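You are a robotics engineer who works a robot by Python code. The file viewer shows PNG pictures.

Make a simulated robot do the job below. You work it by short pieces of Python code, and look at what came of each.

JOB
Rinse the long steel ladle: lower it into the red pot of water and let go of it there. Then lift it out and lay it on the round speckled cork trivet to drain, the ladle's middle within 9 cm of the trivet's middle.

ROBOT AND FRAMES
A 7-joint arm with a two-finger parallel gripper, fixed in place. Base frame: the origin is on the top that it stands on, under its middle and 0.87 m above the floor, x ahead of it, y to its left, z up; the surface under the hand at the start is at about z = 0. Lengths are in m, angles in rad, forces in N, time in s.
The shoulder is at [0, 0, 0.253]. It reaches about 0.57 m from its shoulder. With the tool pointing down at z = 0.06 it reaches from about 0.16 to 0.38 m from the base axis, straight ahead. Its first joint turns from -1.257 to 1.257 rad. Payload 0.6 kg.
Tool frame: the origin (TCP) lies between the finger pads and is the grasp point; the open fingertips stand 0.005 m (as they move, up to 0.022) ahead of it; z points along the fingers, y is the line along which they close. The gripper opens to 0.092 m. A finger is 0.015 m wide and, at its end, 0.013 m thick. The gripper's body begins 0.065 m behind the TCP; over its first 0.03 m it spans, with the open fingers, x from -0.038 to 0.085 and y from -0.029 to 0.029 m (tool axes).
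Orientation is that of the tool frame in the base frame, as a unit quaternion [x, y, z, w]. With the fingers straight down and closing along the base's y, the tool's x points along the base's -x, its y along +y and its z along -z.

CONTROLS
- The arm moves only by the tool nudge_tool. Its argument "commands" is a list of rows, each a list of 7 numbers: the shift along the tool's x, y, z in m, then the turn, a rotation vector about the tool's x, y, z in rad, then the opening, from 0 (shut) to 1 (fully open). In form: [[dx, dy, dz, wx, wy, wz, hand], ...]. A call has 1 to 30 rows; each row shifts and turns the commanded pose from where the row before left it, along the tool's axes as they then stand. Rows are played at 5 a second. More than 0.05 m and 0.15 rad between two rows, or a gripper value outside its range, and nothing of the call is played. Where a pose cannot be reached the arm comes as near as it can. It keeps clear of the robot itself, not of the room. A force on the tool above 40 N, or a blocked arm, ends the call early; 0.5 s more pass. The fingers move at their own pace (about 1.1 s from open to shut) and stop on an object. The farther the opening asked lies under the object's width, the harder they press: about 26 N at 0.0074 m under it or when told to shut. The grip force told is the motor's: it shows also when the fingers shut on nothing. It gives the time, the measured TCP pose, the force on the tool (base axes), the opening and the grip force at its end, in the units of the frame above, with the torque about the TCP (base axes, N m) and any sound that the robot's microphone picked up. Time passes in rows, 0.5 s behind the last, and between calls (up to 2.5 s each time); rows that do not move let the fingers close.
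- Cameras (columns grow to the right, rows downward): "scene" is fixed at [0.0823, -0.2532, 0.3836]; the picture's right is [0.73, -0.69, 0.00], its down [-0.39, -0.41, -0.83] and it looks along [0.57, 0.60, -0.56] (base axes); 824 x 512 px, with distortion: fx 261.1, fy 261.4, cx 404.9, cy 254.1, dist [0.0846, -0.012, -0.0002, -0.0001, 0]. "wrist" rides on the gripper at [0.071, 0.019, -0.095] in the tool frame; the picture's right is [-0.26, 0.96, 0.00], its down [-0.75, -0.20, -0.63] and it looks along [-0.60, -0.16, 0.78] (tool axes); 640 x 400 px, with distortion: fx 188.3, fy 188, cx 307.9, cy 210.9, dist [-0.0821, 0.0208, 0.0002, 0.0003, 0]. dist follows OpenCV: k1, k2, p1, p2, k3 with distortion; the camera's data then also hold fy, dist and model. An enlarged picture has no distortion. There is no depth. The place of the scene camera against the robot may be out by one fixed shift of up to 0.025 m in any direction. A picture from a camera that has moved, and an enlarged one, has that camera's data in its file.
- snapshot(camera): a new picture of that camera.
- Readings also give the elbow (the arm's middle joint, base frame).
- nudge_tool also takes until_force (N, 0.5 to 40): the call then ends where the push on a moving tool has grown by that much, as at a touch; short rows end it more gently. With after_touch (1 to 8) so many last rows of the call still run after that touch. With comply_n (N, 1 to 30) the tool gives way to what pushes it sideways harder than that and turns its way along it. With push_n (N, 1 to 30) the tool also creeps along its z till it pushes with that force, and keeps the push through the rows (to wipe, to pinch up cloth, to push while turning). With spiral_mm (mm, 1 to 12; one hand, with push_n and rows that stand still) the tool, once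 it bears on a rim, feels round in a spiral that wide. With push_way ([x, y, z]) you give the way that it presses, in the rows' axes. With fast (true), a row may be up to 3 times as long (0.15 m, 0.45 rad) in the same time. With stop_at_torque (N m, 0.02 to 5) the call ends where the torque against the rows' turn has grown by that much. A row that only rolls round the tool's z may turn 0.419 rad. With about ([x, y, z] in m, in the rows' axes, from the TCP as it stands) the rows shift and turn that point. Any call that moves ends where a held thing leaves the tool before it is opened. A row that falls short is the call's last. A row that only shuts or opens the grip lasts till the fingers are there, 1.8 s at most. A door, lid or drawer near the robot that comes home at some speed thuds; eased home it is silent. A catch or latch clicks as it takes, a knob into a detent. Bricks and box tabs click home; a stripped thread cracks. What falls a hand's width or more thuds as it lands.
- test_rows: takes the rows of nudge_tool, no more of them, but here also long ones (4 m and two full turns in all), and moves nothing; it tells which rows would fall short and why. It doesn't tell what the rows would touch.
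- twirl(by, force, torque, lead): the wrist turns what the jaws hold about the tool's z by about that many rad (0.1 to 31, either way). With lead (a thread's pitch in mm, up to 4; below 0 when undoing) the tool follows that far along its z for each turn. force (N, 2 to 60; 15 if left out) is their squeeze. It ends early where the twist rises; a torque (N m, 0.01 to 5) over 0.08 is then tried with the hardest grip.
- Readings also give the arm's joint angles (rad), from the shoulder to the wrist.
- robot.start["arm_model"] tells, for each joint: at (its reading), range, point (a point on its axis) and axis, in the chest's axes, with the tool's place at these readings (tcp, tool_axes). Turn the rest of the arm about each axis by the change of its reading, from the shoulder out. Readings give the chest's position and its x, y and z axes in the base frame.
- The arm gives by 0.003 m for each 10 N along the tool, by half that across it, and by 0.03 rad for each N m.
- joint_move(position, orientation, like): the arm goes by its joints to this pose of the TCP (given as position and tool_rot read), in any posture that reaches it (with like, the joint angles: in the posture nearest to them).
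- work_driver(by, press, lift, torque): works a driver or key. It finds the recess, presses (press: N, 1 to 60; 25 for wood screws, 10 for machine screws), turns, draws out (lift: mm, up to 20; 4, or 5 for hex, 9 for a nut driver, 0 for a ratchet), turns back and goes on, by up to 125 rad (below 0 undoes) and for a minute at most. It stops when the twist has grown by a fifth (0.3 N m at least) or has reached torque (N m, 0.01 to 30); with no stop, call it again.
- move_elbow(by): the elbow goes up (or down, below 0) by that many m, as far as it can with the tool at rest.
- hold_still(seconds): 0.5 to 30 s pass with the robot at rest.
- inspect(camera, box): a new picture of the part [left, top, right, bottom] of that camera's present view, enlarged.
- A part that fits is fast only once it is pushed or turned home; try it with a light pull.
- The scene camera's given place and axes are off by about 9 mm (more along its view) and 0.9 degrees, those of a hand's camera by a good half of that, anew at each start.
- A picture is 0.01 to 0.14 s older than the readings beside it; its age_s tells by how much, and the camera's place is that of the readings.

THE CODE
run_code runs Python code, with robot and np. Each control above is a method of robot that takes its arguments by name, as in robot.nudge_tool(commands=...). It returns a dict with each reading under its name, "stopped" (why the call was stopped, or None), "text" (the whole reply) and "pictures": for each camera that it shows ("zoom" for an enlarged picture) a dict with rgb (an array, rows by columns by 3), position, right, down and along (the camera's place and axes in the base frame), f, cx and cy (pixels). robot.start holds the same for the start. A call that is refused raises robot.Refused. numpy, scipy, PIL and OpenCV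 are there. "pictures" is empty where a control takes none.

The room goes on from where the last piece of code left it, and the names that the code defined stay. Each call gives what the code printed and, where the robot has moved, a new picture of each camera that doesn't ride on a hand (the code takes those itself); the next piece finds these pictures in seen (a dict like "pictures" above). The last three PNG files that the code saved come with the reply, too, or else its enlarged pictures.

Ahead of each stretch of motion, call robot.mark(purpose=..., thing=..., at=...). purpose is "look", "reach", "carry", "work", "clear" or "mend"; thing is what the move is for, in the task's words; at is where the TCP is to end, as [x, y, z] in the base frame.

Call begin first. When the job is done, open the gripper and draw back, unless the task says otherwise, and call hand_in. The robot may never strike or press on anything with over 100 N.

Request:
begin()

```text
The code runs in /workdir/runs/start0.
time: 0.0
position: [0.1199, -0.1632, 0.3243]
tool_rot: [-0.001, 1.0, 0.0, -0.001]
wrist_force: [-1.0, 0.0, -0.2]
moment: [0.01, 0.02, 0.0]
gripper_width: 0.0922
finger_force: 0.1
joint angles: [0.873, 0.003, -0.065, 1.333, 0.003, 1.803, -0.939]
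elbow: [0.0108, -0.0186, 0.4436]
chest position: [0.0004, -0.0005, 0.2531]
chest axes: [[1.0, -0.0002, 0.0], [0.0002, 1.0, 0.0], [0.0, 0.0, 1.0]]
at 0 s; pictures: scene
```

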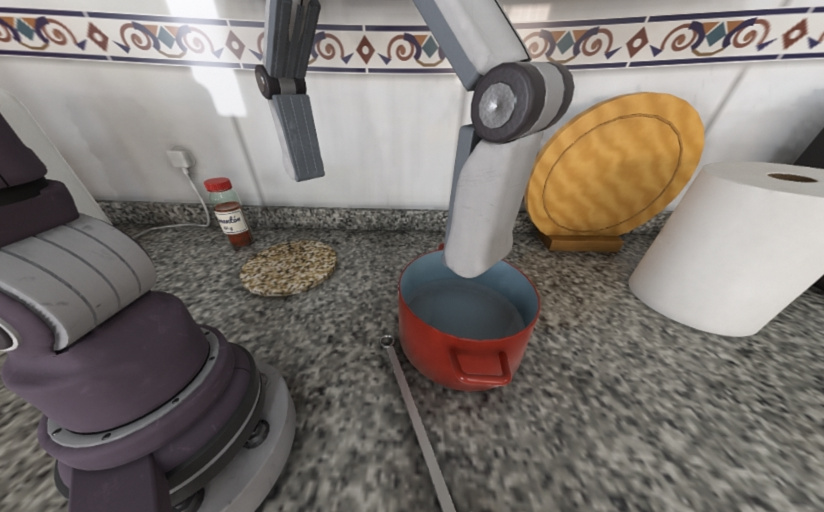

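```python
import json
from PIL import Image
print({k:(v if k not in('pictures',) else None) for k,v in robot.start.items()})
s=robot.snapshot(camera='wrist')
w=s['pictures']['wrist']
print({k:v for k,v in w.items() if k!='rgb'})
Image.fromarray(w['rgb']).resize((1280,800),Image.LANCZOS).save('w0.png')
s2=robot.snapshot(camera='scene')
sc=s2['pictures']['scene']
print({k:v for k,v in sc.items() if k!='rgb'})
Image.fromarray(sc['rgb']).resize((1648,1024),Image.LANCZOS).save('s0.png')
w0=w; sc0=sc
```

```text
{'stopped': None, 'text': 'time: 0.0\nposition: [0.1199, -0.1632, 0.3243]\ntool_rot: [-0.001, 1.0, 0.0, -0.001]\nwrist_force: [-1.0, 0.0, -0.2]\nmoment: [0.01, 0.02, 0.0]\ngripper_width: 0.0922\nfinger_force: 0.1\njoint angles: [0.873, 0.003, -0.065, 1.333, 0.003, 1.803, -0.939]\nelbow: [0.0108, -0.0186, 0.4436]\nchest position: [0.0004, -0.0005, 0.2531]\nchest axes: [[1.0, -0.0002, 0.0], [0.0002, 1.0, 0.0], [0.0, 0.0, 1.0]]', 'time': 0.0, 'position': [0.1199, -0.1632, 0.3243], 'tool_rot': [-0.001, 1.0, 0.0, -0.001], 'wrist_force': [-1.0, 0.0, -0.2], 'moment': [0.01, 0.02, 0.0], 'gripper_width': 0.0922, 'finger_force': 0.1, 'joint angles': [0.873, 0.003, -0.065, 1.333, 0.003, 1.803, -0.939], 'elbow': [0.0108, -0.0186, 0.4436], 'chest position': [0.0004, -0.0005, 0.2531], 'chest axes': [[1.0, -0.0002, 0.0], [0.0002, 1.0, 0.0], [0.0, 0.0, 1.0]], 'pictures': None, 'arm_model': {'at': [0.87249, 0.00367, -0.06405, 1.33413, 0.00262, 1.8031, -0.93864], 'range': [[-1.20428, 1.20428], [-1.46608, 2.05949], [-2.56563, 2.56563], [0.03491, 2.56563], [-1.46608, 1.46608], [-2.00713, 2.00713], [-3.00197, 3.00197]], 'point': [[0.0, 0.0, -0.103], [0.0, 0.0, 0.0], [0.0001, -0.0002, 0.057], [0.0139, -0.0188, 0.1899], [0.0932, -0.1265, 0.2449], [0.1202, -0.1635, 0.2558], [0.1203, -0.1635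, 0.1978]], 'axis': [[0.0, 0.0, -1.0], [0.7659, 0.643, 0.0], [0.0024, -0.0029, 1.0], [0.8055, 0.5926, -0.0002], [0.1366, -0.1861, -0.973], [0.807, 0.5905, 0.0004], [0.0007, -0.0003, -1.0]], 'slides': [False, False, False, False, False, False, False], 'tcp': [0.1203, -0.1636, 0.0718], 'tool_axes': [[-1.0, 0.0005, -0.0007], [0.0005, 1.0, -0.0003], [0.0007, -0.0003, -1.0]]}}
{'position': array([ 0.0495, -0.1449,  0.4186]), 'right': array([ 2.615e-01,  9.652e-01, -9.000e-04]), 'down': array([ 0.7528, -0.2033,  0.6261]), 'along': array([ 0.6042, -0.1644, -0.7798]), 'f': 188.3, 'cx': 307.9, 'cy': 210.9, 'fy': 188.0, 'dist': array([-0.0821,  0.0208,  0.0002,  0.0003,  0.    ]), 'model': 'radial', 'age_s': 0.035}
{'position': array([ 0.0823, -0.2532,  0.3836]), 'right': array([ 0.7254, -0.6884,  0.    ]), 'down': array([-0.3881, -0.4089, -0.826 ]), 'along': array([ 0.5686,  0.5991, -0.5637]), 'f': 261.1, 'cx': 404.9, 'cy': 254.1, 'fy': 261.4, 'dist': array([ 0.0846, -0.012 , -0.0002, -0.0001,  0.    ]), 'model': 'radial', 'age_s': 0.031}
at 0 s; pictures: w0.png, s0.png
```

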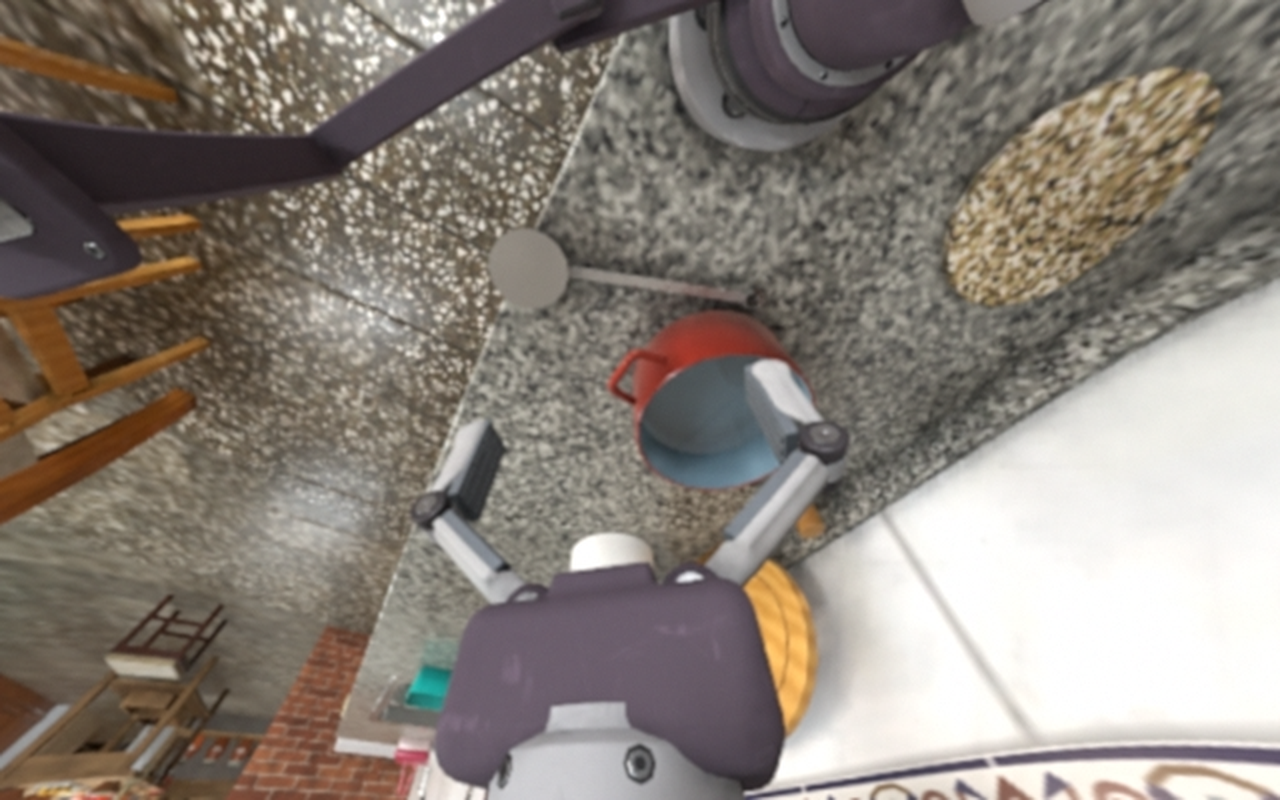

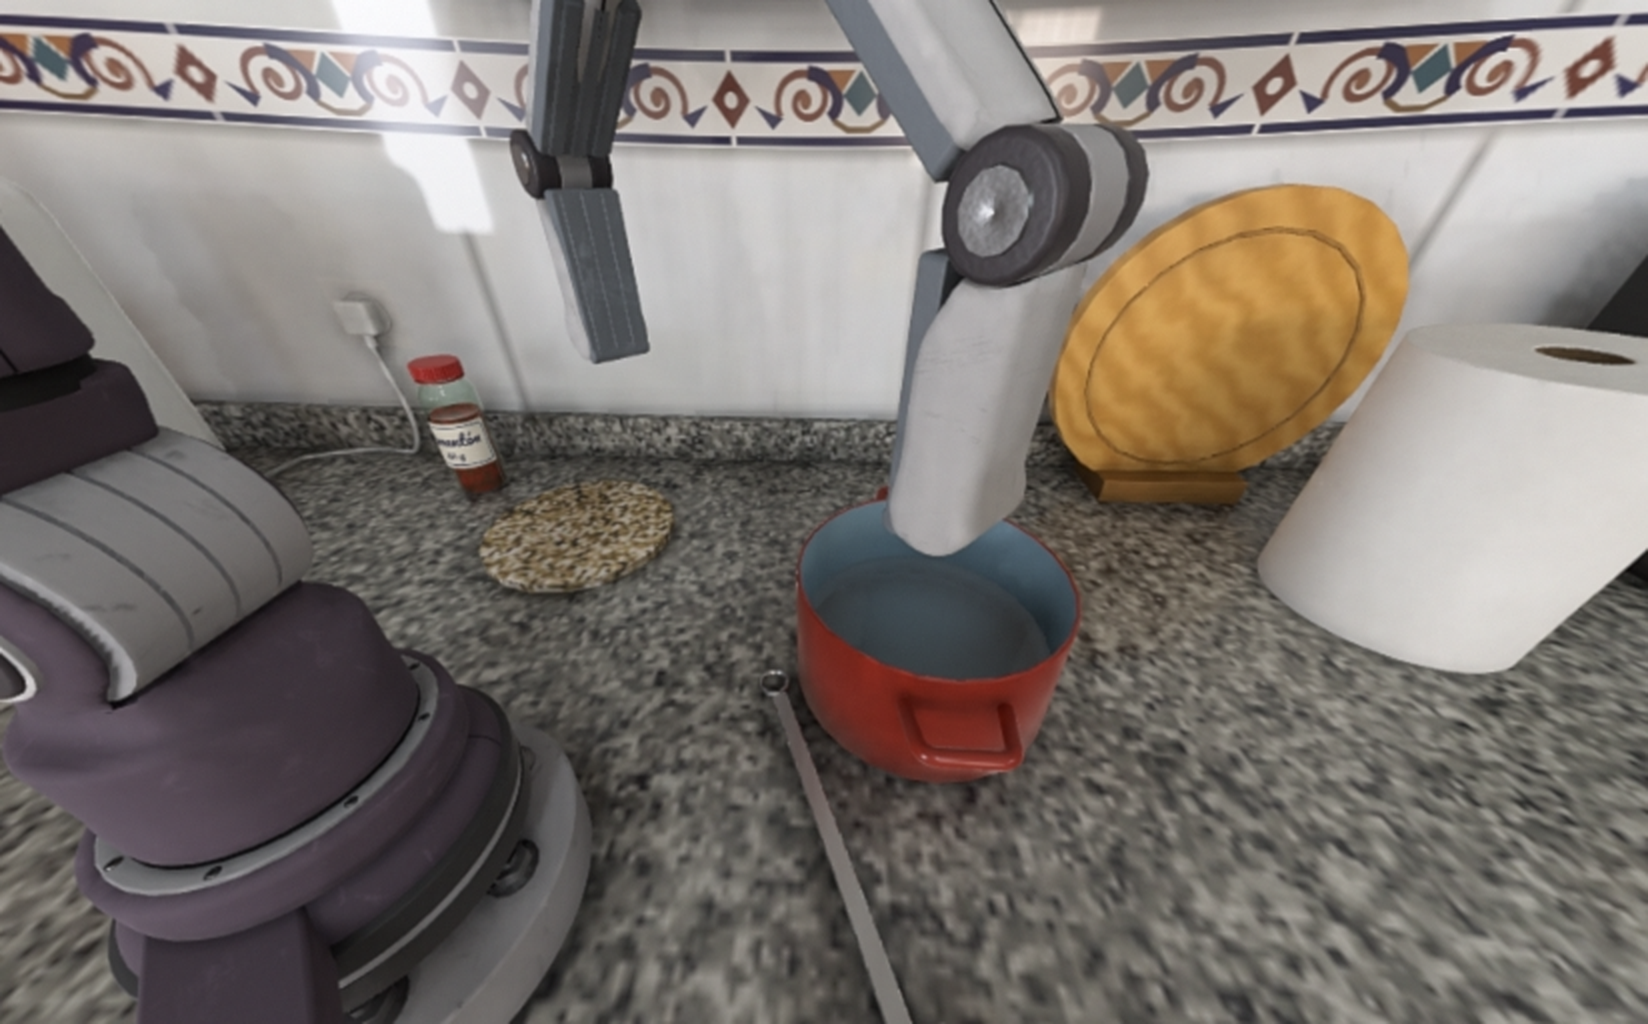

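```python
def zoom(cam,box,name):
    r=robot.inspect(camera=cam,box=box)
    z=r['pictures']['zoom']
    Image.fromarray(z['rgb']).save(name)
    print(name,z['rgb'].shape,{k:v for k,v in z.items() if k!='rgb'})
    return z
zw1=zoom('wrist',[230,90,430,260],'zw1.png')
zw2=zoom('wrist',[235,100,315,170],'zw2.png')
zs1=zoom('scene',[340,230,560,512],'zs1.png')
```

```text
zw1.png (397, 640, 3) {'position': array([ 0.0495, -0.1449,  0.4186]), 'right': array([ 2.615e-01,  9.652e-01, -9.000e-04]), 'down': array([ 0.7528, -0.2033,  0.6261]), 'along': array([ 0.6042, -0.1644, -0.7798]), 'f': 416.0, 'cx': 266.9, 'cy': 284.0, 'age_s': 0.035}
zw2.png (397, 640, 3) {'position': array([ 0.0495, -0.1449,  0.4186]), 'right': array([ 2.615e-01,  9.652e-01, -9.000e-04]), 'down': array([ 0.7528, -0.2033,  0.6261]), 'along': array([ 0.6042, -0.1644, -0.7798]), 'f': 1003.7, 'cx': 502.6, 'cy': 615.8, 'age_s': 0.035}
zs1.png (511, 824, 3) {'position': array([ 0.0823, -0.2532,  0.3836]), 'right': array([ 0.7254, -0.6884,  0.    ]), 'down': array([-0.3881, -0.4089, -0.826 ]), 'along': array([ 0.5686,  0.5991, -0.5637]), 'f': 501.7, 'cx': 328.9, 'cy': 46.0, 'age_s': 0.031}
at 0 s; pictures: zw1.png, zw2.png, zs1.png
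```

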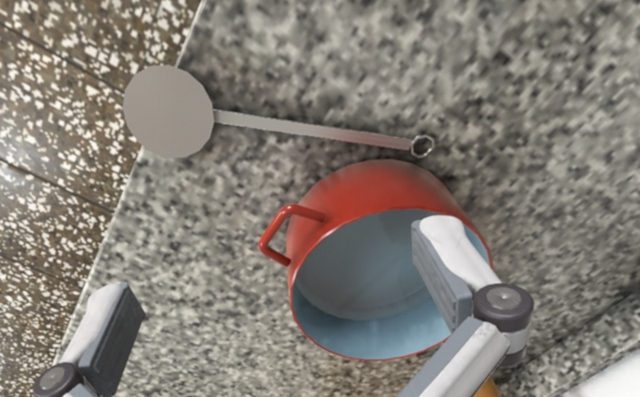

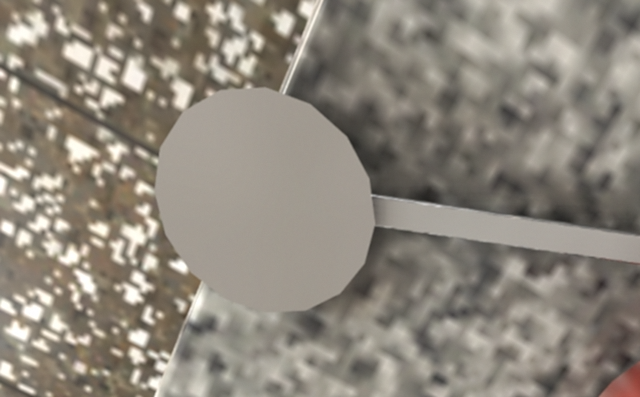

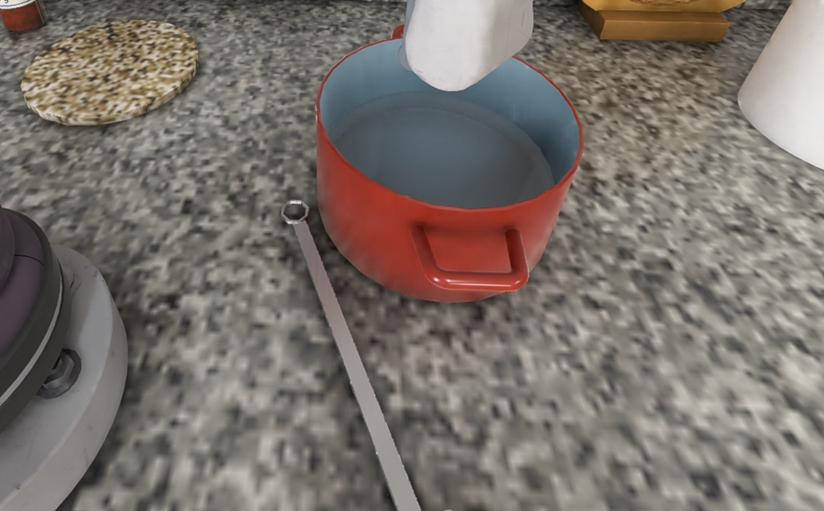

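```python
import cv2
from scipy.spatial.transform import Rotation as Rot
def ray(c,u,v):
    fy=c.get('fy',c['f'])
    if 'dist' in c and c['dist'] is not None:
        K=np.array([[c['f'],0,c['cx']],[0,fy,c['cy']],[0,0,1.]])
        p=cv2.undistortPointsIter(np.array([[[u,v]]],float),K,np.array(c['dist'],float),None,None,(3,100,1e-9))[0,0]
    else: p=[(u-c['cx'])/c['f'],(v-c['cy'])/fy]
    d=p[0]*np.array(c['right'])+p[1]*np.array(c['down'])+np.array(c['along'])
    return np.array(c['position']),d/np.linalg.norm(d)
def onz(c,u,v,z):
    o,d=ray(c,u,v); return o+d*(z-o[2])/d[2]
def proj(c,P):
    P=np.atleast_2d(P)-np.array(c['position'])
    X=np.stack([P@np.array(c['right']),P@np.array(c['down']),P@np.array(c['along'])],1)
    fy=c.get('fy',c['f'])
    K=np.array([[c['f'],0,c['cx']],[0,fy,c['cy']],[0,0,1.]])
    d=np.array(c['dist'],float) if c.get('dist') is not None else np.zeros(5)
    return cv2.projectPoints(X,np.zeros(3),np.zeros(3),K,d)[0][:,0]
def tri(*rs):
    A=np.zeros((3,3));b=np.zeros(3)
    for o,d in rs:
        M=np.eye(3)-np.outer(d,d);A+=M;b+=M@o
    p=np.linalg.solve(A,b)
    return p,[np.linalg.norm(np.cross(p-o,d)) for o,d in rs]
np.set_printoptions(precision=4,suppress=True)
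print('ring',tri(ray(zw1,422,145),ray(zs1,295,211)))
for z in (0,0.005,0.02,0.04):
    print(z,'ring',onz(zw1,422,145,z),onz(zs1,295,211,z),'neck',onz(zw2,374,211,z),'bowl',onz(zw2,264,199,z),onz(zw2,156,192,z), 'scene handle end',onz(zs1,408,509,z))
print('pot handle',tri(ray(zw1,291,208),ray(zs1,437,281)),tri(ray(zw1,263,246),ray(zs1,521,282)))
print('edge',[onz(zw1,*p,0) for p in [(200,0),(140,150),(70,325)]])
zs2=zoom('scene',[200,170,350,310],'zs2.png')
zw3=zoom('wrist',[450,10,640,170],'zw3.png')
zs3=zoom('scene',[385,235,555,400],'zs3.png')
```

```text
ring (array([ 0.2348, -0.0421,  0.0353]), [np.float64(0.009909684267078363), np.float64(0.009909684267078344)])
0 ring [ 0.24   -0.0335  0.    ] [ 0.2623 -0.0185  0.    ] neck [ 0.1578 -0.2285  0.    ] bowl [ 0.1419 -0.2695  0.    ] [ 0.1281 -0.3101  0.    ] scene handle end [ 0.1763 -0.2205  0.    ]
0.005 ring [ 0.2377 -0.0348  0.005 ] [ 0.2599 -0.0215  0.005 ] neck [ 0.1565 -0.2275  0.005 ] bowl [ 0.1408 -0.268   0.005 ] [ 0.1272 -0.3081  0.005 ] scene handle end [ 0.175  -0.2209  0.005 ]
0.02 ring [ 0.2309 -0.0388  0.02  ] [ 0.2529 -0.0307  0.02  ] neck [ 0.1526 -0.2245  0.02  ] bowl [ 0.1375 -0.2635  0.02  ] [ 0.1244 -0.3022  0.02  ] scene handle end [ 0.1714 -0.2222  0.02  ]
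0.04 ring [ 0.2218 -0.0441  0.04  ] [ 0.2435 -0.043   0.04  ] neck [ 0.1475 -0.2205  0.04  ] bowl [ 0.1331 -0.2576  0.04  ] [ 0.1206 -0.2943  0.04  ] scene handle end [ 0.1665 -0.2239  0.04  ]
pot handle (array([ 0.2403, -0.1726,  0.0863]), [np.float64(0.01035636767825685), np.float64(0.010356367678256848)]) (array([ 0.2719, -0.2085,  0.0911]), [np.float64(0.011837829771112736), np.float64(0.011837829771112765)])
edge [array([ 0.0662, -0.2076,  0.    ]), array([ 0.1698, -0.3127,  0.    ]), array([ 0.373 , -0.5189,  0.    ])]
zs2.png (511, 824, 3) {'position': array([ 0.0823, -0.2532,  0.3836]), 'right': array([ 0.7254, -0.6884,  0.    ]), 'down': array([-0.3881, -0.4089, -0.826 ]), 'along': array([ 0.5686,  0.5991, -0.5637]), 'f': 963.5, 'cx': 874.0, 'cy': 306.2, 'age_s': 0.031}
zw3.png (397, 640, 3) {'position': array([ 0.0495, -0.1449,  0.4186]), 'right': array([ 0.2615,  0.9652, -0.0009]), 'down': array([ 0.7528, -0.2033,  0.6261]), 'along': array([ 0.6042, -0.1644, -0.7798]), 'f': 424.0, 'cx': -235.6, 'cy': 492.9, 'age_s': 0.035}
zs3.png (511, 824, 3) {'position': array([ 0.0823, -0.2532,  0.3836]), 'right': array([ 0.7254, -0.6884,  0.    ]), 'down': array([-0.3881, -0.4089, -0.826 ]), 'along': array([ 0.5686,  0.5991, -0.5637]), 'f': 826.8, 'cx': 211.6, 'cy': 60.3, 'age_s': 0.031}
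at 0 s; pictures: zs2.png, zw3.png, zs3.png
```

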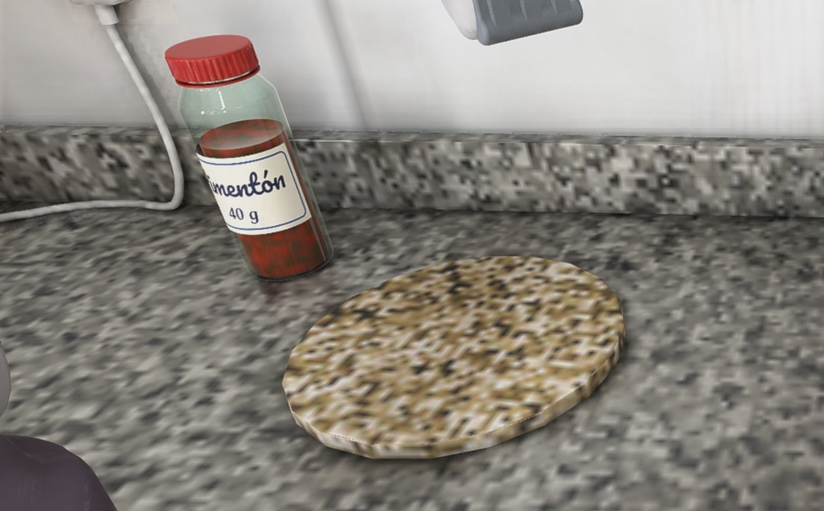

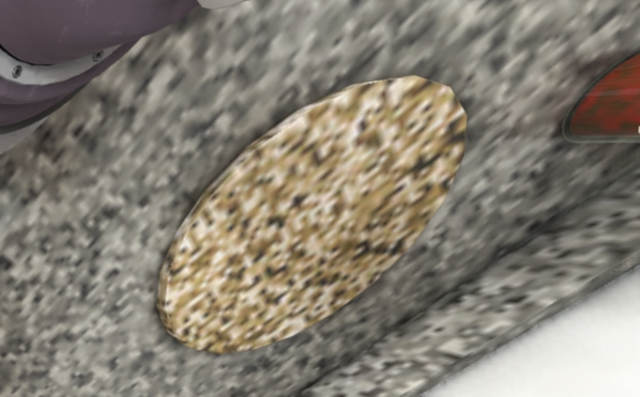

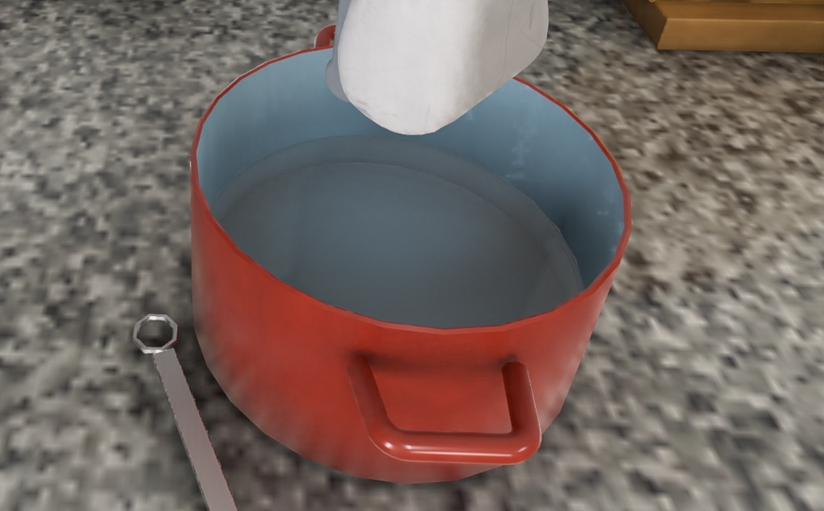

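```python
print(proj(sc0,[[0.1124,-0.1171,0.3193],[0.1274,-0.1171,0.3193],[0.1124,-0.2093,0.3193],[0.1274,-0.2093,0.3193]])*2)
from scipy.optimize import least_squares
def circ(c,pts,z):
    P=np.array([onz(c,u,v,z)[:2] for u,v in pts])
    r=least_squares(lambda p:np.linalg.norm(P-p[:2],axis=1)-p[2],[*P.mean(0),.08])
    return r.x,np.std(r.fun)
triv_s=[(283,381),(292,350),(330,312),(385,283),(450,260),(510,255),(560,261),(600,278),(622,305),(620,335),(592,370),(540,408),(480,433),(420,445),(365,443),(320,431),(293,408)]
triv_w=[(162,300),(172,250),(205,190),(255,140),(315,102),(380,80),(420,76),(452,90),(467,115),(462,160),(435,205),(390,262),(330,310),(270,342),(220,352),(180,343)]
rim_s=[(193,160),(200,120),(235,80),(280,57),(325,47),(520,78),(575,117),(612,160),(629,205),(626,245),(610,277),(565,305),(505,325),(445,330),(385,324),(325,303),(270,274),(228,238),(202,198)]
rim_w=[(289,290),(298,261),(327,233),(365,214),(405,208),(455,217),(480,236),(492,262),(300,325),(325,349),(365,360),(410,355),(440,343)]
for z in (0,0.008,0.015): print('triv',z,circ(zs2,triv_s,z),circ(zw3,triv_w,z))
for z in (0.08,0.1,0.11,0.12,0.13): print('rim',z,circ(zs3,rim_s,z),circ(zw1,rim_w,z))
zs4=zoom('scene',[240,40,360,200],'zs4.png')
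zw4=zoom('wrist',[300,0,500,100],'zw4.png')
zs5=zoom('scene',[0,290,330,512],'zs5.png')
```

```text
[[524.9328 451.7288]
 [584.0992 433.9091]
 [754.3772 663.5236]
 [824.6197 613.2237]]
triv 0 (array([0.2414, 0.3198, 0.1064]), np.float64(0.0012218018155938485)) (array([0.2214, 0.2766, 0.1   ]), np.float64(0.001594213428568669))
triv 0.008 (array([0.238 , 0.3079, 0.1042]), np.float64(0.0011963210686575594)) (array([0.2181, 0.2686, 0.098 ]), np.float64(0.001563745900072367))
triv 0.015 (array([0.2351, 0.2974, 0.1022]), np.float64(0.0011740254150883588)) (array([0.2153, 0.2615, 0.0964]), np.float64(0.0015370868126381256))
rim 0.08 (array([ 0.4002, -0.0726,  0.1161]), np.float64(0.0009596885752872461)) (array([ 0.3596, -0.0955,  0.1047]), np.float64(0.0012506701020755242))
rim 0.1 (array([ 0.3792, -0.0845,  0.1085]), np.float64(0.0008964679840298649)) (array([ 0.3412, -0.0984,  0.0986]), np.float64(0.001176797089548914))
rim 0.11 (array([ 0.3688, -0.0904,  0.1046]), np.float64(0.0008648576884011568)) (array([ 0.3321, -0.0999,  0.0955]), np.float64(0.0011398605832856166))
rim 0.12 (array([ 0.3583, -0.0964,  0.1008]), np.float64(0.0008332473927724611)) (array([ 0.3229, -0.1013,  0.0924]), np.float64(0.0011029240770222984))
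rim 0.13 (array([ 0.3478, -0.1023,  0.097 ]), np.float64(0.00080163709714376)) (array([ 0.3138, -0.1028,  0.0893]), np.float64(0.0010659875707589987))
zs4.png (511, 824, 3) {'position': array([ 0.0823, -0.2532,  0.3836]), 'right': array([ 0.7254, -0.6884,  0.    ]), 'down': array([-0.3881, -0.4089, -0.826 ]), 'along': array([ 0.5686,  0.5991, -0.5637]), 'f': 880.3, 'cx': 753.1, 'cy': 687.1, 'age_s': 0.031}
zw4.png (397, 640, 3) {'position': array([ 0.0495, -0.1449,  0.4186]), 'right': array([ 0.2615,  0.9652, -0.0009]), 'down': array([ 0.7528, -0.2033,  0.6261]), 'along': array([ 0.6042, -0.1644, -0.7798]), 'f': 554.6, 'cx': 25.3, 'cy': 704.7, 'age_s': 0.035}
zs5.png (511, 824, 3) {'position': array([ 0.0823, -0.2532,  0.3836]), 'right': array([ 0.7254, -0.6884,  0.    ]), 'down': array([-0.3881, -0.4089, -0.826 ]), 'along': array([ 0.5686,  0.5991, -0.5637]), 'f': 637.6, 'cx': 939.4, 'cy': -78.5, 'age_s': 0.031}
at 0 s; pictures: zs4.png, zw4.png, zs5.png
```

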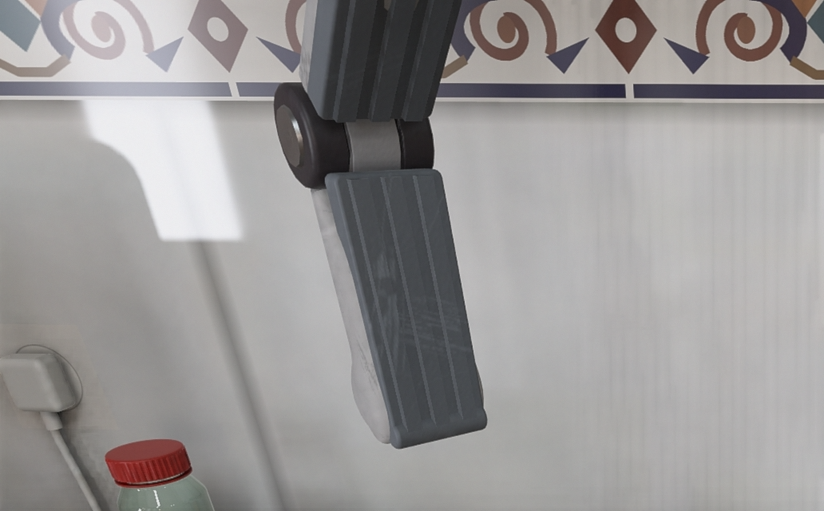

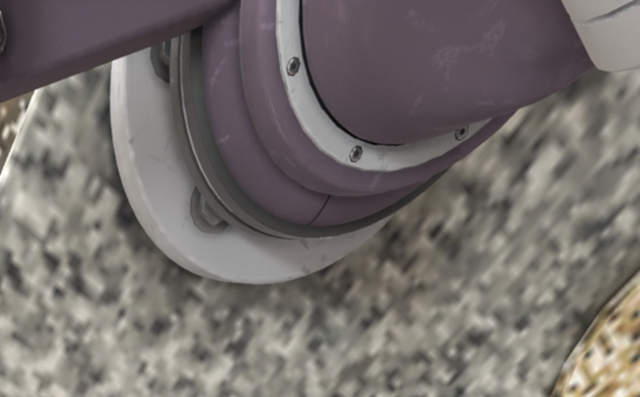

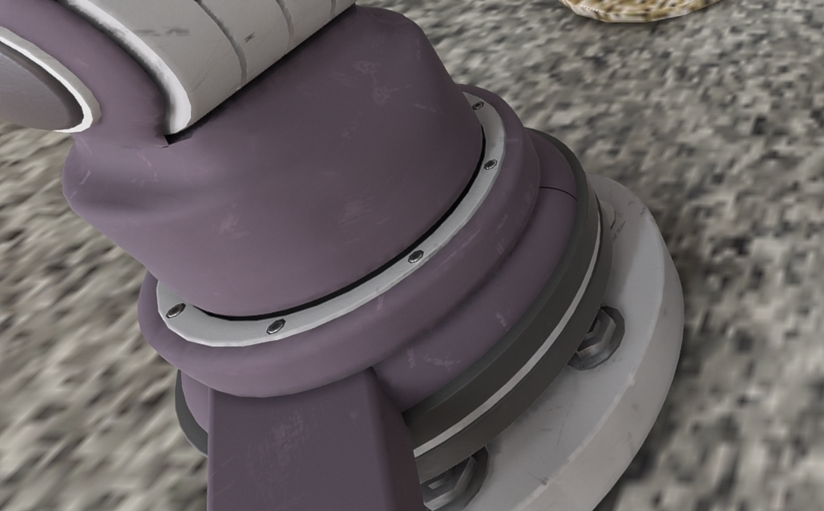

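```python
zw5=zoom('wrist',[195,170,435,320],'zw5.png')
print(proj(zw5,[[0.1124,-0.1171,0.3193],[0.1274,-0.1171,0.3193],[0.1124,-0.2093,0.3193],[0.1274,-0.2093,0.3193]]))
zw6=zoom('wrist',[200,200,270,270],'zw6.png')
zw7=zoom('wrist',[360,170,430,240],'zw7.png')
print(proj(zw6,[[0.1124,-0.2093,0.3193],[0.1274,-0.2093,0.3193]]))
print(proj(zw7,[[0.1124,-0.1171,0.3193],[0.1274,-0.1171,0.3193]]))
```

```text
zw5.png (397, 640, 3) {'position': array([ 0.0495, -0.1449,  0.4186]), 'right': array([ 0.2615,  0.9652, -0.0009]), 'down': array([ 0.7528, -0.2033,  0.6261]), 'along': array([ 0.6042, -0.1644, -0.7798]), 'f': 472.0, 'cx': 300.5, 'cy': 106.7, 'age_s': 0.035}
[[485.1409  19.5428]
 [486.6253  70.5698]
 [129.6365 100.2278]
 [154.8048 140.1163]]
zw6.png (397, 640, 3) {'position': array([ 0.0495, -0.1449,  0.4186]), 'right': array([ 0.2615,  0.9652, -0.0009]), 'down': array([ 0.7528, -0.2033,  0.6261]), 'along': array([ 0.6042, -0.1644, -0.7798]), 'f': 1031.4, 'cx': 729.7, 'cy': 61.7, 'age_s': 0.035}
zw7.png (397, 640, 3) {'position': array([ 0.0495, -0.1449,  0.4186]), 'right': array([ 0.2615,  0.9652, -0.0009]), 'down': array([ 0.7528, -0.2033,  0.6261]), 'along': array([ 0.6042, -0.1644, -0.7798]), 'f': 1029.7, 'cx': -169.4, 'cy': 232.2, 'age_s': 0.035}
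[[356.3343  47.5572]
 [411.3314 134.7203]]
[[233.4067  42.0606]
 [236.6449 153.3796]]
at 0 s; pictures: zw5.png, zw6.png, zw7.png
```

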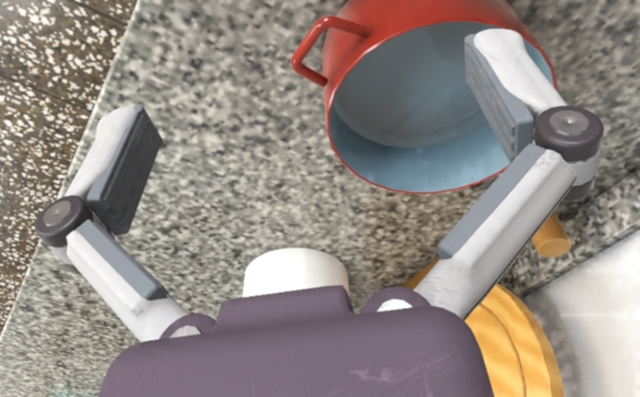

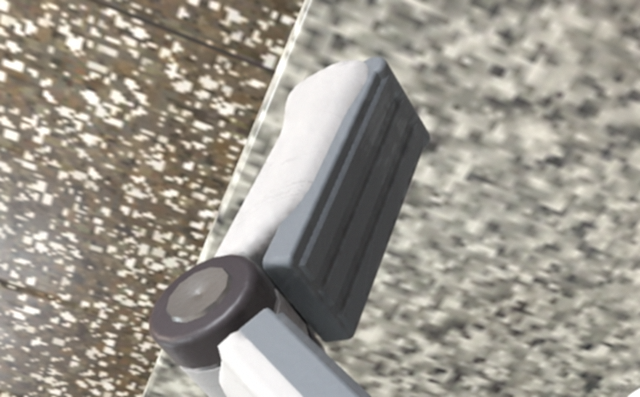

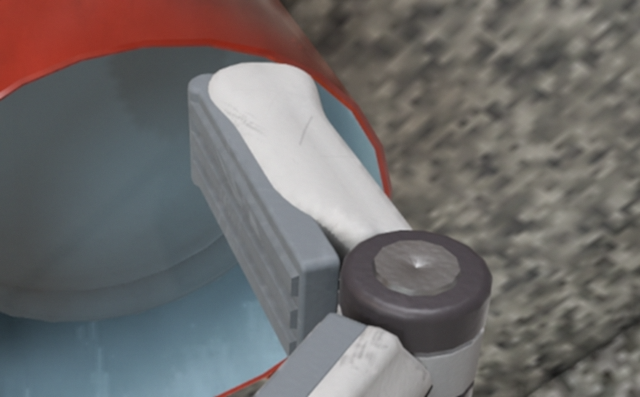

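```python
R0=Rot.from_quat(robot.start['tool_rot']).as_matrix()
def corr(c,dp,dr):
    R=Rot.from_rotvec(dr).as_matrix()
    d=dict(c); d['position']=np.array(c['position'])+dp
    for k in('right','down','along'): d[k]=R@np.array(c[k])
    return d
def ang(c,P,uv):
    o,d=ray(c,*uv); v=np.array(P)-o; v/=np.linalg.norm(v)
    e=v-d
    a=np.cross(d,[0.3,0.5,0.1]);a/=np.linalg.norm(a);b=np.cross(d,a)
    return np.array([e@a,e@b])
def circres(c,pts,cx,cy,z,r):
    P=np.array([onz(c,u,v,z)[:2] for u,v in pts])
    return np.linalg.norm(P-[cx,cy],axis=1)-r
pairs=[((zw1,(422,145)),(zs3,(156,333))),((zw1,(291,208)),(zs3,(392,447))),((zw1,(263,246)),(zs3,(526,450))),
 ((zw4,(293,66)),(zs5,(416,257))),((zw4,(356,153)),(zs5,(490,164))),((zw4,(461,133)),(zs5,(478,105)))]
def res(p):
    S=lambda c:corr(c,p[0:3],p[3:6]); W=lambda c:corr(c,p[6:9],p[9:12])
    r=[p[0:3]/0.014,p[3:6]/0.01,p[6:9]/0.004,p[9:12]/0.006]
    tz=0.3193+p[12]; hw=0.0075+p[13]; g=0.0461+p[14]
    r.append([p[12]/0.002,p[13]/0.0005,p[14]/0.001])
    for c,P,uv in [(S(zs4),(0.1199-hw,-0.1632+g,tz),(398,446)),(S(zs4),(0.1199+hw,-0.1632+g,tz),(487,427)),
        (W(zw6),(0.1199-hw,-0.1632-g,tz),(384,59)),(W(zw6),(0.1199+hw,-0.1632-g,tz),(430,138)),
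        (W(zw7),(0.1199-hw,-0.1632+g,tz),(189,79)),(W(zw7),(0.1199+hw,-0.1632+g,tz),(192,182))]:
        r.append(ang(c,P,uv)/0.005)
    t=p[15:19]; q=p[19:23]
    r+= [circres(S(zs2),triv_s,*t)/0.003,circres(W(zw3),triv_w,*t)/0.003,[(t[2]-0.01)/0.003],circres(S(zs3),rim_s,*q)/0.002,circres(W(zw1),rim_w,*q)/0.002]
    X=p[23:].reshape(-1,3)
    for x,((cw,uw),(cs,us)) in zip(X,pairs):
        r+=[ang(W(cw),x,uw)/0.004,ang(S(cs),x,us)/0.004]
    rr=np.linalg.norm(X[3:6,:2],axis=1)
    r+=[(rr-rr.mean())/0.0005,(X[3:6,2]-X[3:6,2].mean())/0.0005]
    r+=[circres(S(zs5),[(276,326),(175,310)],0,0,X[3:6,2].mean(),rr.mean())/0.001]
    return np.concatenate([np.ravel(a) for a in r])
X0=[tri(ray(a[0],*a[1]),ray(b[0],*b[1]))[0] for a,b in pairs]
p0=np.r_[np.zeros(15),0.22,0.27,0.01,0.1,0.33,-0.1,0.11,0.1,np.ravel(X0)]
sol=least_squares(res,p0,x_scale=0.01)
p=sol.x; print(sol.cost,len(sol.fun)); print('scene',p[:6],'wrist',p[6:12],p[12:15]); print('triv',p[15:19],'rim',p[19:23]); print(p[23:].reshape(-1,3))
sd=np.sqrt(np.diag(np.linalg.inv(sol.jac.T@sol.jac))); print(sd)
print(sol.fun[:27])
```

```text
17.357295755955892 125
scene [-0.0192  0.0065 -0.0214 -0.0042 -0.0018  0.0036] wrist [-0.008   0.0028  0.0063 -0.0027  0.0038  0.0065] [-0.0018 -0.     -0.0003]
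triv [0.2063 0.2729 0.0115 0.0972] rim [ 0.3302 -0.095   0.1067  0.0977]
[[ 0.2291 -0.0309  0.0067]
 [ 0.228  -0.1696  0.0756]
 [ 0.2578 -0.2048  0.0826]
 [ 0.014  -0.0446  0.1481]
 [ 0.0412 -0.0221  0.1482]
 [ 0.0451  0.0126  0.1482]]
[0.0012 0.0013 0.002  0.0038 0.0042 0.0051 0.001  0.0009 0.0019 0.0042
 0.0041 0.004  0.0018 0.0003 0.0006 0.0022 0.0049 0.0029 0.0011 0.0047
 0.0019 0.0045 0.0017 0.0046 0.0043 0.0092 0.0043 0.0017 0.0074 0.0055
 0.0018 0.008  0.001  0.0008 0.0024 0.0007 0.0013 0.0024 0.0008 0.0016
 0.0024]
[-1.3727  0.4636 -1.5274 -0.4211 -0.1758  0.3581 -2.0027  0.6985  1.5633
 -0.4463  0.6405  1.0848 -0.8889 -0.0463 -0.2562 -0.2916  0.2749 -0.0315
 -0.3537  0.3412 -0.0366  0.3394 -0.4454  0.1826  0.1603 -0.646   0.0361]
at 0 s; pictures: none, as the robot has not moved
```

```python
pS=p[:6].copy(); dpW=R0.T@p[6:9]; drW=R0.T@p[9:12]
S=lambda c:corr(c,pS[:3],pS[3:6])
def W(c,R=R0): return corr(c,R@dpW,R@drW)
POT=p[19:23].copy(); TRV=p[15:19].copy()
def hit_cyl(c,u,v,cx,cy,r,far=True):
    o,d=ray(c,u,v); a=d[:2]@d[:2]; m=o[:2]-[cx,cy]; b=m@d[:2]; cc=m@m-r*r
    t=(-b+(1 if far else -1)*np.sqrt(b*b-a*cc))/a; return o+t*d
print('water',hit_cyl(S(zs3),360,135,*POT[:2],POT[3]-.003),hit_cyl(S(zs3),500,175,*POT[:2],POT[3]-.003),'bottom',hit_cyl(S(zs3),360,162,*POT[:2],POT[3]-.003))
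print('water w',hit_cyl(W(zw7),60,322,*POT[:2],POT[3]-.003),hit_cyl(W(zw7),50,290,*POT[:2],POT[3]-.003))
print('outer bottom',hit_cyl(S(zs3),400,482,*POT[:2],POT[3],False),onz(S(zs3),400,482,0))
print('wall',[onz(S(zs2),*q,0) for q in [(20,205),(400,209),(800,218)]])
print('jar',onz(S(zs2),292,262,0))
print('white thing',onz(S(sc0),112,224,0),'cable',onz(S(sc0),135,237,0))
print('roll',[onz(S(sc0),*q,0) for q in [(630,286),(680,322),(745,336)]])
print('board',[onz(S(sc0),*q,0) for q in [(551,251),(621,252)]])
print('edge',[onz(W(zw1),*q,0) for q in [(200,0),(140,150),(70,325)]])
for z in (0.005,0.02,0.03,0.04,0.05):
    print(z,'ring',onz(W(zw1),422,145,z),'neck',onz(W(zw2),374,211,z),'bowl',circ(W(zw2),[(156,192),(162,140),(186,107),(225,89),(270,88),(312,104),(346,135),(368,178),(374,225),(363,268),(338,297),(300,311),(255,308),(213,291),(179,259)],z), 'scene',onz(S(zs1),408,509,z))
# top-down map
def topdown(c,x0,x1,y0,y1,z=0,res=0.001):
    xs=np.arange(x1,x0,-res); ys=np.arange(y1,y0,-res)
    X,Y=np.meshgrid(xs,ys,indexing='ij'); P=np.stack([X.ravel(),Y.ravel(),np.full(X.size,z)],1)
    uv=proj(c,P).astype(np.float32); dep=(P-c['position'])@c['along']
    nr=np.linalg.norm(P-c['position'],axis=1); uv[dep/nr<0.38]=-10
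    uv=uv.reshape(*X.shape,2)
    return cv2.remap(c['rgb'],uv[...,0],uv[...,1],cv2.INTER_CUBIC)
Image.fromarray(topdown(S(sc0),-0.2,0.65,-0.5,0.65)).save('tds.png')
Image.fromarray(topdown(W(w0),-0.2,0.65,-0.5,0.65)).save('tdw.png')
zs6=zoom('scene',[365,325,425,385],'zs6.png')
```

```text
water [ 0.3959 -0.0268  0.0415] [ 0.4245 -0.1045  0.043 ] bottom [ 0.3976 -0.0284  0.0199]
water w [ 0.4206 -0.1235  0.0441] [ 0.4202 -0.1245  0.0198]
outer bottom [ 0.2593 -0.1621  0.0023] [ 0.2605 -0.1616  0.    ]
wall [array([0.0351, 0.6922, 0.    ]), array([0.2488, 0.485 , 0.    ]), array([0.4673, 0.2628, 0.    ])]
jar [0.1625 0.4587 0.    ]
white thing [-0.0487  0.7732  0.    ] cable [-0.0156  0.6517  0.    ]
roll [array([ 0.6796, -0.2529,  0.    ]), array([ 0.6289, -0.3298,  0.    ]), array([ 0.6641, -0.398 ,  0.    ])]
board [array([ 0.6977, -0.097 ,  0.    ]), array([ 0.8096, -0.2075,  0.    ])]
edge [array([ 0.0572, -0.2068,  0.    ]), array([ 0.163 , -0.3128,  0.    ]), array([ 0.3705, -0.5205, -0.    ])]
0.005 ring [ 0.2297 -0.0305  0.005 ] neck [ 0.149  -0.2263  0.005 ] bowl (array([ 0.1364, -0.2681,  0.0442]), np.float64(0.00042501366372474895)) scene [ 0.1511 -0.2174  0.005 ]
0.02 ring [ 0.223  -0.0345  0.02  ] neck [ 0.1452 -0.2233  0.02  ] bowl (array([ 0.133 , -0.2636,  0.0426]), np.float64(0.0004098292977159385)) scene [ 0.1474 -0.2186  0.02  ]
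0.03 ring [ 0.2185 -0.0371  0.03  ] neck [ 0.1426 -0.2213  0.03  ] bowl (array([ 0.1308, -0.2606,  0.0415]), np.float64(0.0003997063870433968)) scene [ 0.145  -0.2195  0.03  ]
0.04 ring [ 0.214  -0.0398  0.04  ] neck [ 0.14   -0.2193  0.04  ] bowl (array([ 0.1285, -0.2576,  0.0405]), np.float64(0.00038958347637084873)) scene [ 0.1425 -0.2203  0.04  ]
0.05 ring [ 0.2095 -0.0425  0.05  ] neck [ 0.1375 -0.2173  0.05  ] bowl (array([ 0.1262, -0.2546,  0.0394]), np.float64(0.0003794605656983103)) scene [ 0.14   -0.2211  0.05  ]
zs6.png (511, 824, 3) {'position': array([ 0.0823, -0.2532,  0.3836]), 'right': array([ 0.7254, -0.6884,  0.    ]), 'down': array([-0.3881, -0.4089, -0.826 ]), 'along': array([ 0.5686,  0.5991, -0.5637]), 'f': 2301.3, 'cx': 498.1, 'cy': -619.8, 'age_s': 0.031}
at 0 s; pictures: tds.png, tdw.png, zs6.png
```

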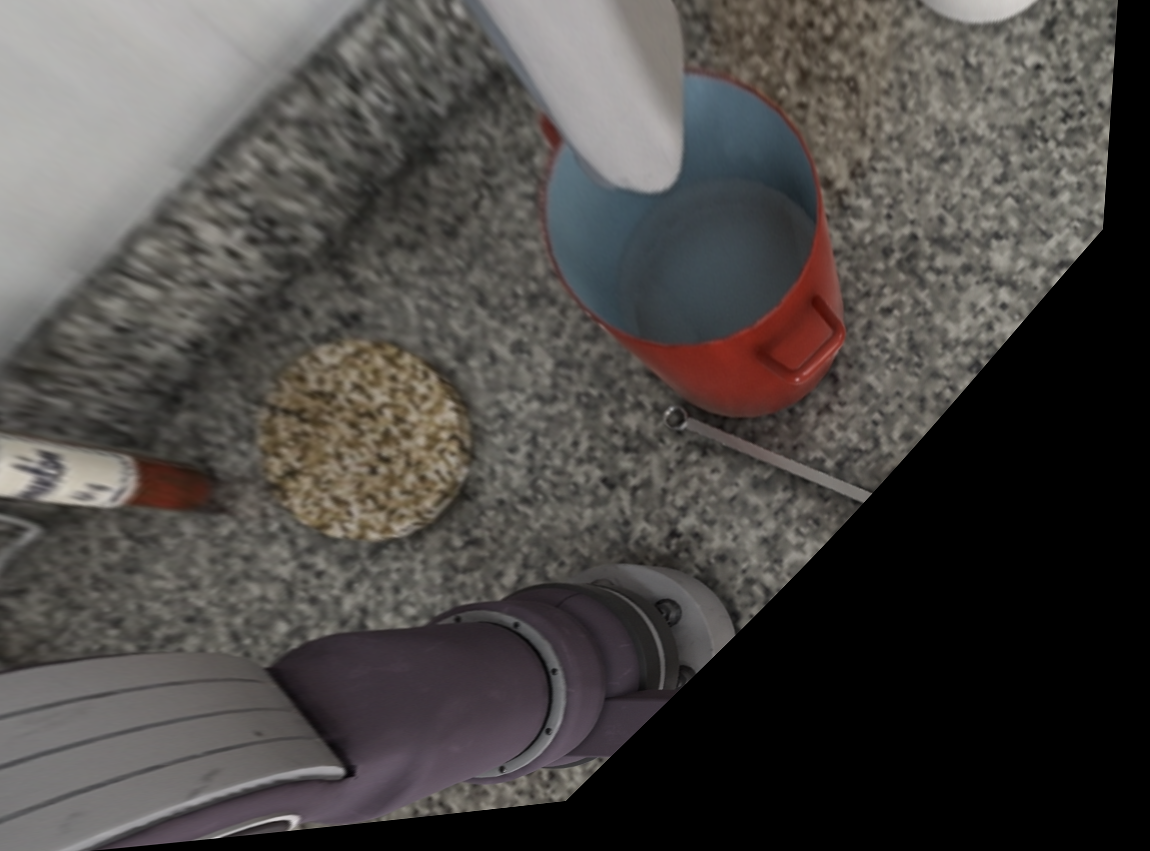

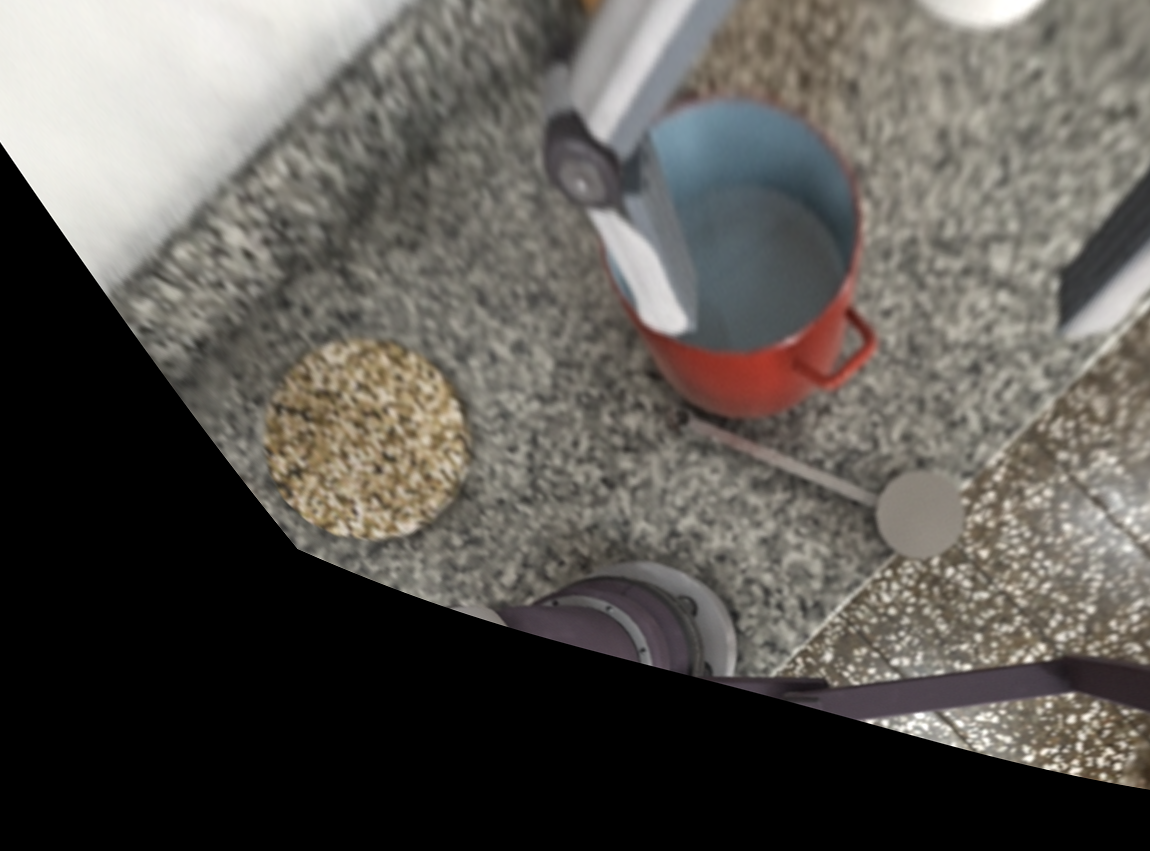

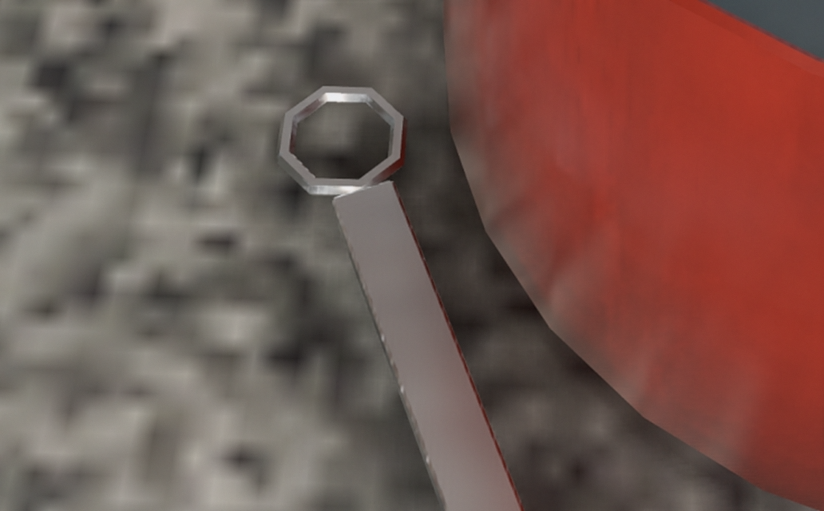

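```python
from scipy.spatial.transform import Slerp
from scipy.interpolate import CubicSpline, PchipInterpolator
st=dict(robot.start)
def pose(r=None):
    r=r or st
    return np.array(r['position']),Rot.from_quat(r['tool_rot']).as_matrix()
def toolR(az,lean):
    # tool x toward azimuth az (bowl side); fingers lean toward the bowl by lean (deg)
    a=np.radians(az);l=np.radians(lean)
    b=np.array([np.cos(a),np.sin(a),0]);Z=np.array([0,0,1.])
    z=-Z*np.cos(l)+b*np.sin(l); x=b*np.cos(l)+Z*np.sin(l)
    return np.stack([x,np.cross(z,x),z],1)
def mkrows(poses,start=None):
    P,R=start or pose(); rows=[]
    for P1,R1,h in poses:
        rows.append([*map(float,R.T@(P1-P)),*map(float,Rot.from_matrix(R.T@R1).as_rotvec()),float(h)])
        P,R=P1,R1
    return rows
def ease(n,a=0.25):
    t=(np.arange(n)+.5)/n; v=np.minimum(1,np.minimum(t/a,(1-t)/a)); return np.cumsum(v)/v.sum()
def lim(rows):
    r=np.array(rows); return len(rows),np.linalg.norm(r[:,:3],axis=1).max(),np.linalg.norm(r[:,3:6],axis=1).max()
def go(rows,**k):
    global st
    st=robot.nudge_tool(commands=rows,**k); print(st['text']); return st
def wsnap():
    c=robot.snapshot(camera='wrist')['pictures']['wrist']; return W(c,pose()[1])
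def show(c,name,k=2):
    im=Image.fromarray(c['rgb']); im.resize((im.width*k,im.height*k),Image.LANCZOS).save(name)
P0,_=pose(); AZ=246.0
PG=np.array([0.168,-0.163,0.125])
ss=ease(14)
yawf=PchipInterpolator([0,0.25,0.6,1],[0,0.12,0.5,1])
poses=[(P0+(PG-P0)*s+np.array([0.02,0.008,0])*np.sin(np.pi*s),toolR(180+(AZ-180)*yawf(s),20*s),1-0.55*s) for s in ss]
rows=mkrows(poses); print(lim(rows))
SC=S(sc0)['position']
for P,R,h in poses:
    c=P+R@[0.071,0.019,-0.095]; c2=P+R@[0.07,0.019,-0.14]; print(P,c,round(np.linalg.norm(c-SC),3),round(np.linalg.norm(c2-SC),3))
print(robot.test_rows(commands=rows)['text'])
print(proj(W(w0),[SC])*2)
```

```text
(14, np.float64(0.02128234952901966), np.float64(0.14165423952745076))
[ 0.1214 -0.1629  0.3216] [ 0.0508 -0.1441  0.4169] 0.117 0.143
[ 0.1259 -0.1618  0.3135] [ 0.0563 -0.1441  0.4098] 0.113 0.138
[ 0.1332 -0.1602  0.3001] [ 0.0654 -0.1447  0.398 ] 0.108 0.13
[ 0.1429 -0.1581  0.2812] [ 0.0775 -0.1465  0.3813] 0.103 0.121
[ 0.1514 -0.1565  0.2624] [ 0.0886 -0.1494  0.3645] 0.101 0.113
[ 0.1585 -0.1555  0.2435] [ 0.0986 -0.1544  0.3476] 0.1 0.108
[ 0.164  -0.1551  0.2246] [ 0.1075 -0.1605  0.3305] 0.102 0.105
[ 0.1676 -0.1554  0.2058] [ 0.1153 -0.1663  0.3134] 0.108 0.105
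[ 0.1696 -0.1564  0.1869] [ 0.1219 -0.1716  0.2961] 0.116 0.109
[ 0.1702 -0.158   0.1681] [ 0.1273 -0.1767  0.2787] 0.126 0.115
[ 0.1696 -0.16    0.1492] [ 0.1318 -0.1814  0.2612] 0.139 0.124
[ 0.1688 -0.1617  0.1358] [ 0.1346 -0.1844  0.2487] 0.148 0.131
[ 0.1682 -0.1627  0.1277] [ 0.1362 -0.186   0.2411] 0.154 0.135
[ 0.168 -0.163  0.125] [ 0.1367 -0.1865  0.2386] 0.156 0.137
every row is in reach
[[195.9319 412.4268]]
at 0 s; pictures: scene
```

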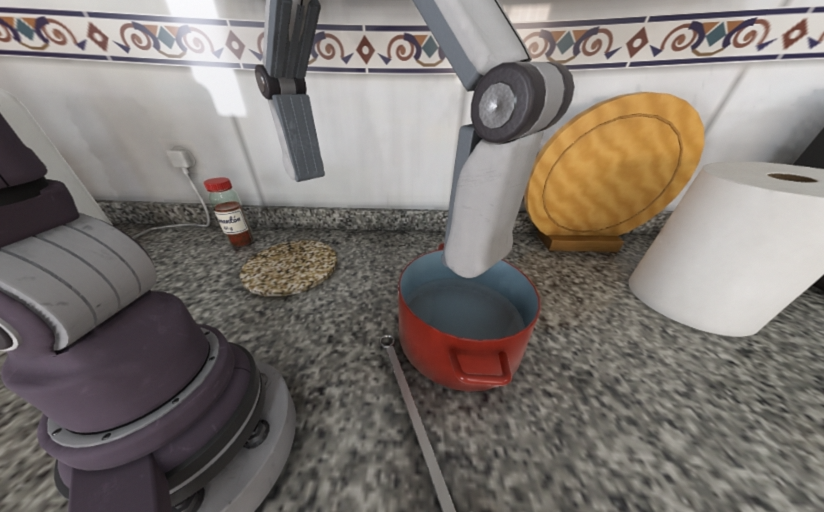

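```python
plan=[(PG,toolR(246,20),.45),(np.array([0.163,-0.175,0.026]),toolR(246,20),.45),(np.array([0.18,-0.16,0.17]),toolR(250,12),0),(np.array([0.32,-0.06,0.2]),toolR(280,-15),0),(np.array([0.32,-0.06,0.085]),toolR(280,-15),0),(np.array([0.32,-0.06,0.22]),toolR(280,-35),0),(np.array([0.26,0.14,0.2]),toolR(315,0),0),(np.array([0.17,0.28,0.12]),toolR(345,20),0),(np.array([0.17,0.28,0.035]),toolR(345,20),0)]
print(robot.test_rows(commands=mkrows(plan))['text'])
```

```text
would fall short: row 6 (row 6: the arm is stretched; short by 0.029 m and 0.07 rad; another posture of the arm reaches the last pose)
at 0 s; pictures: scene
```

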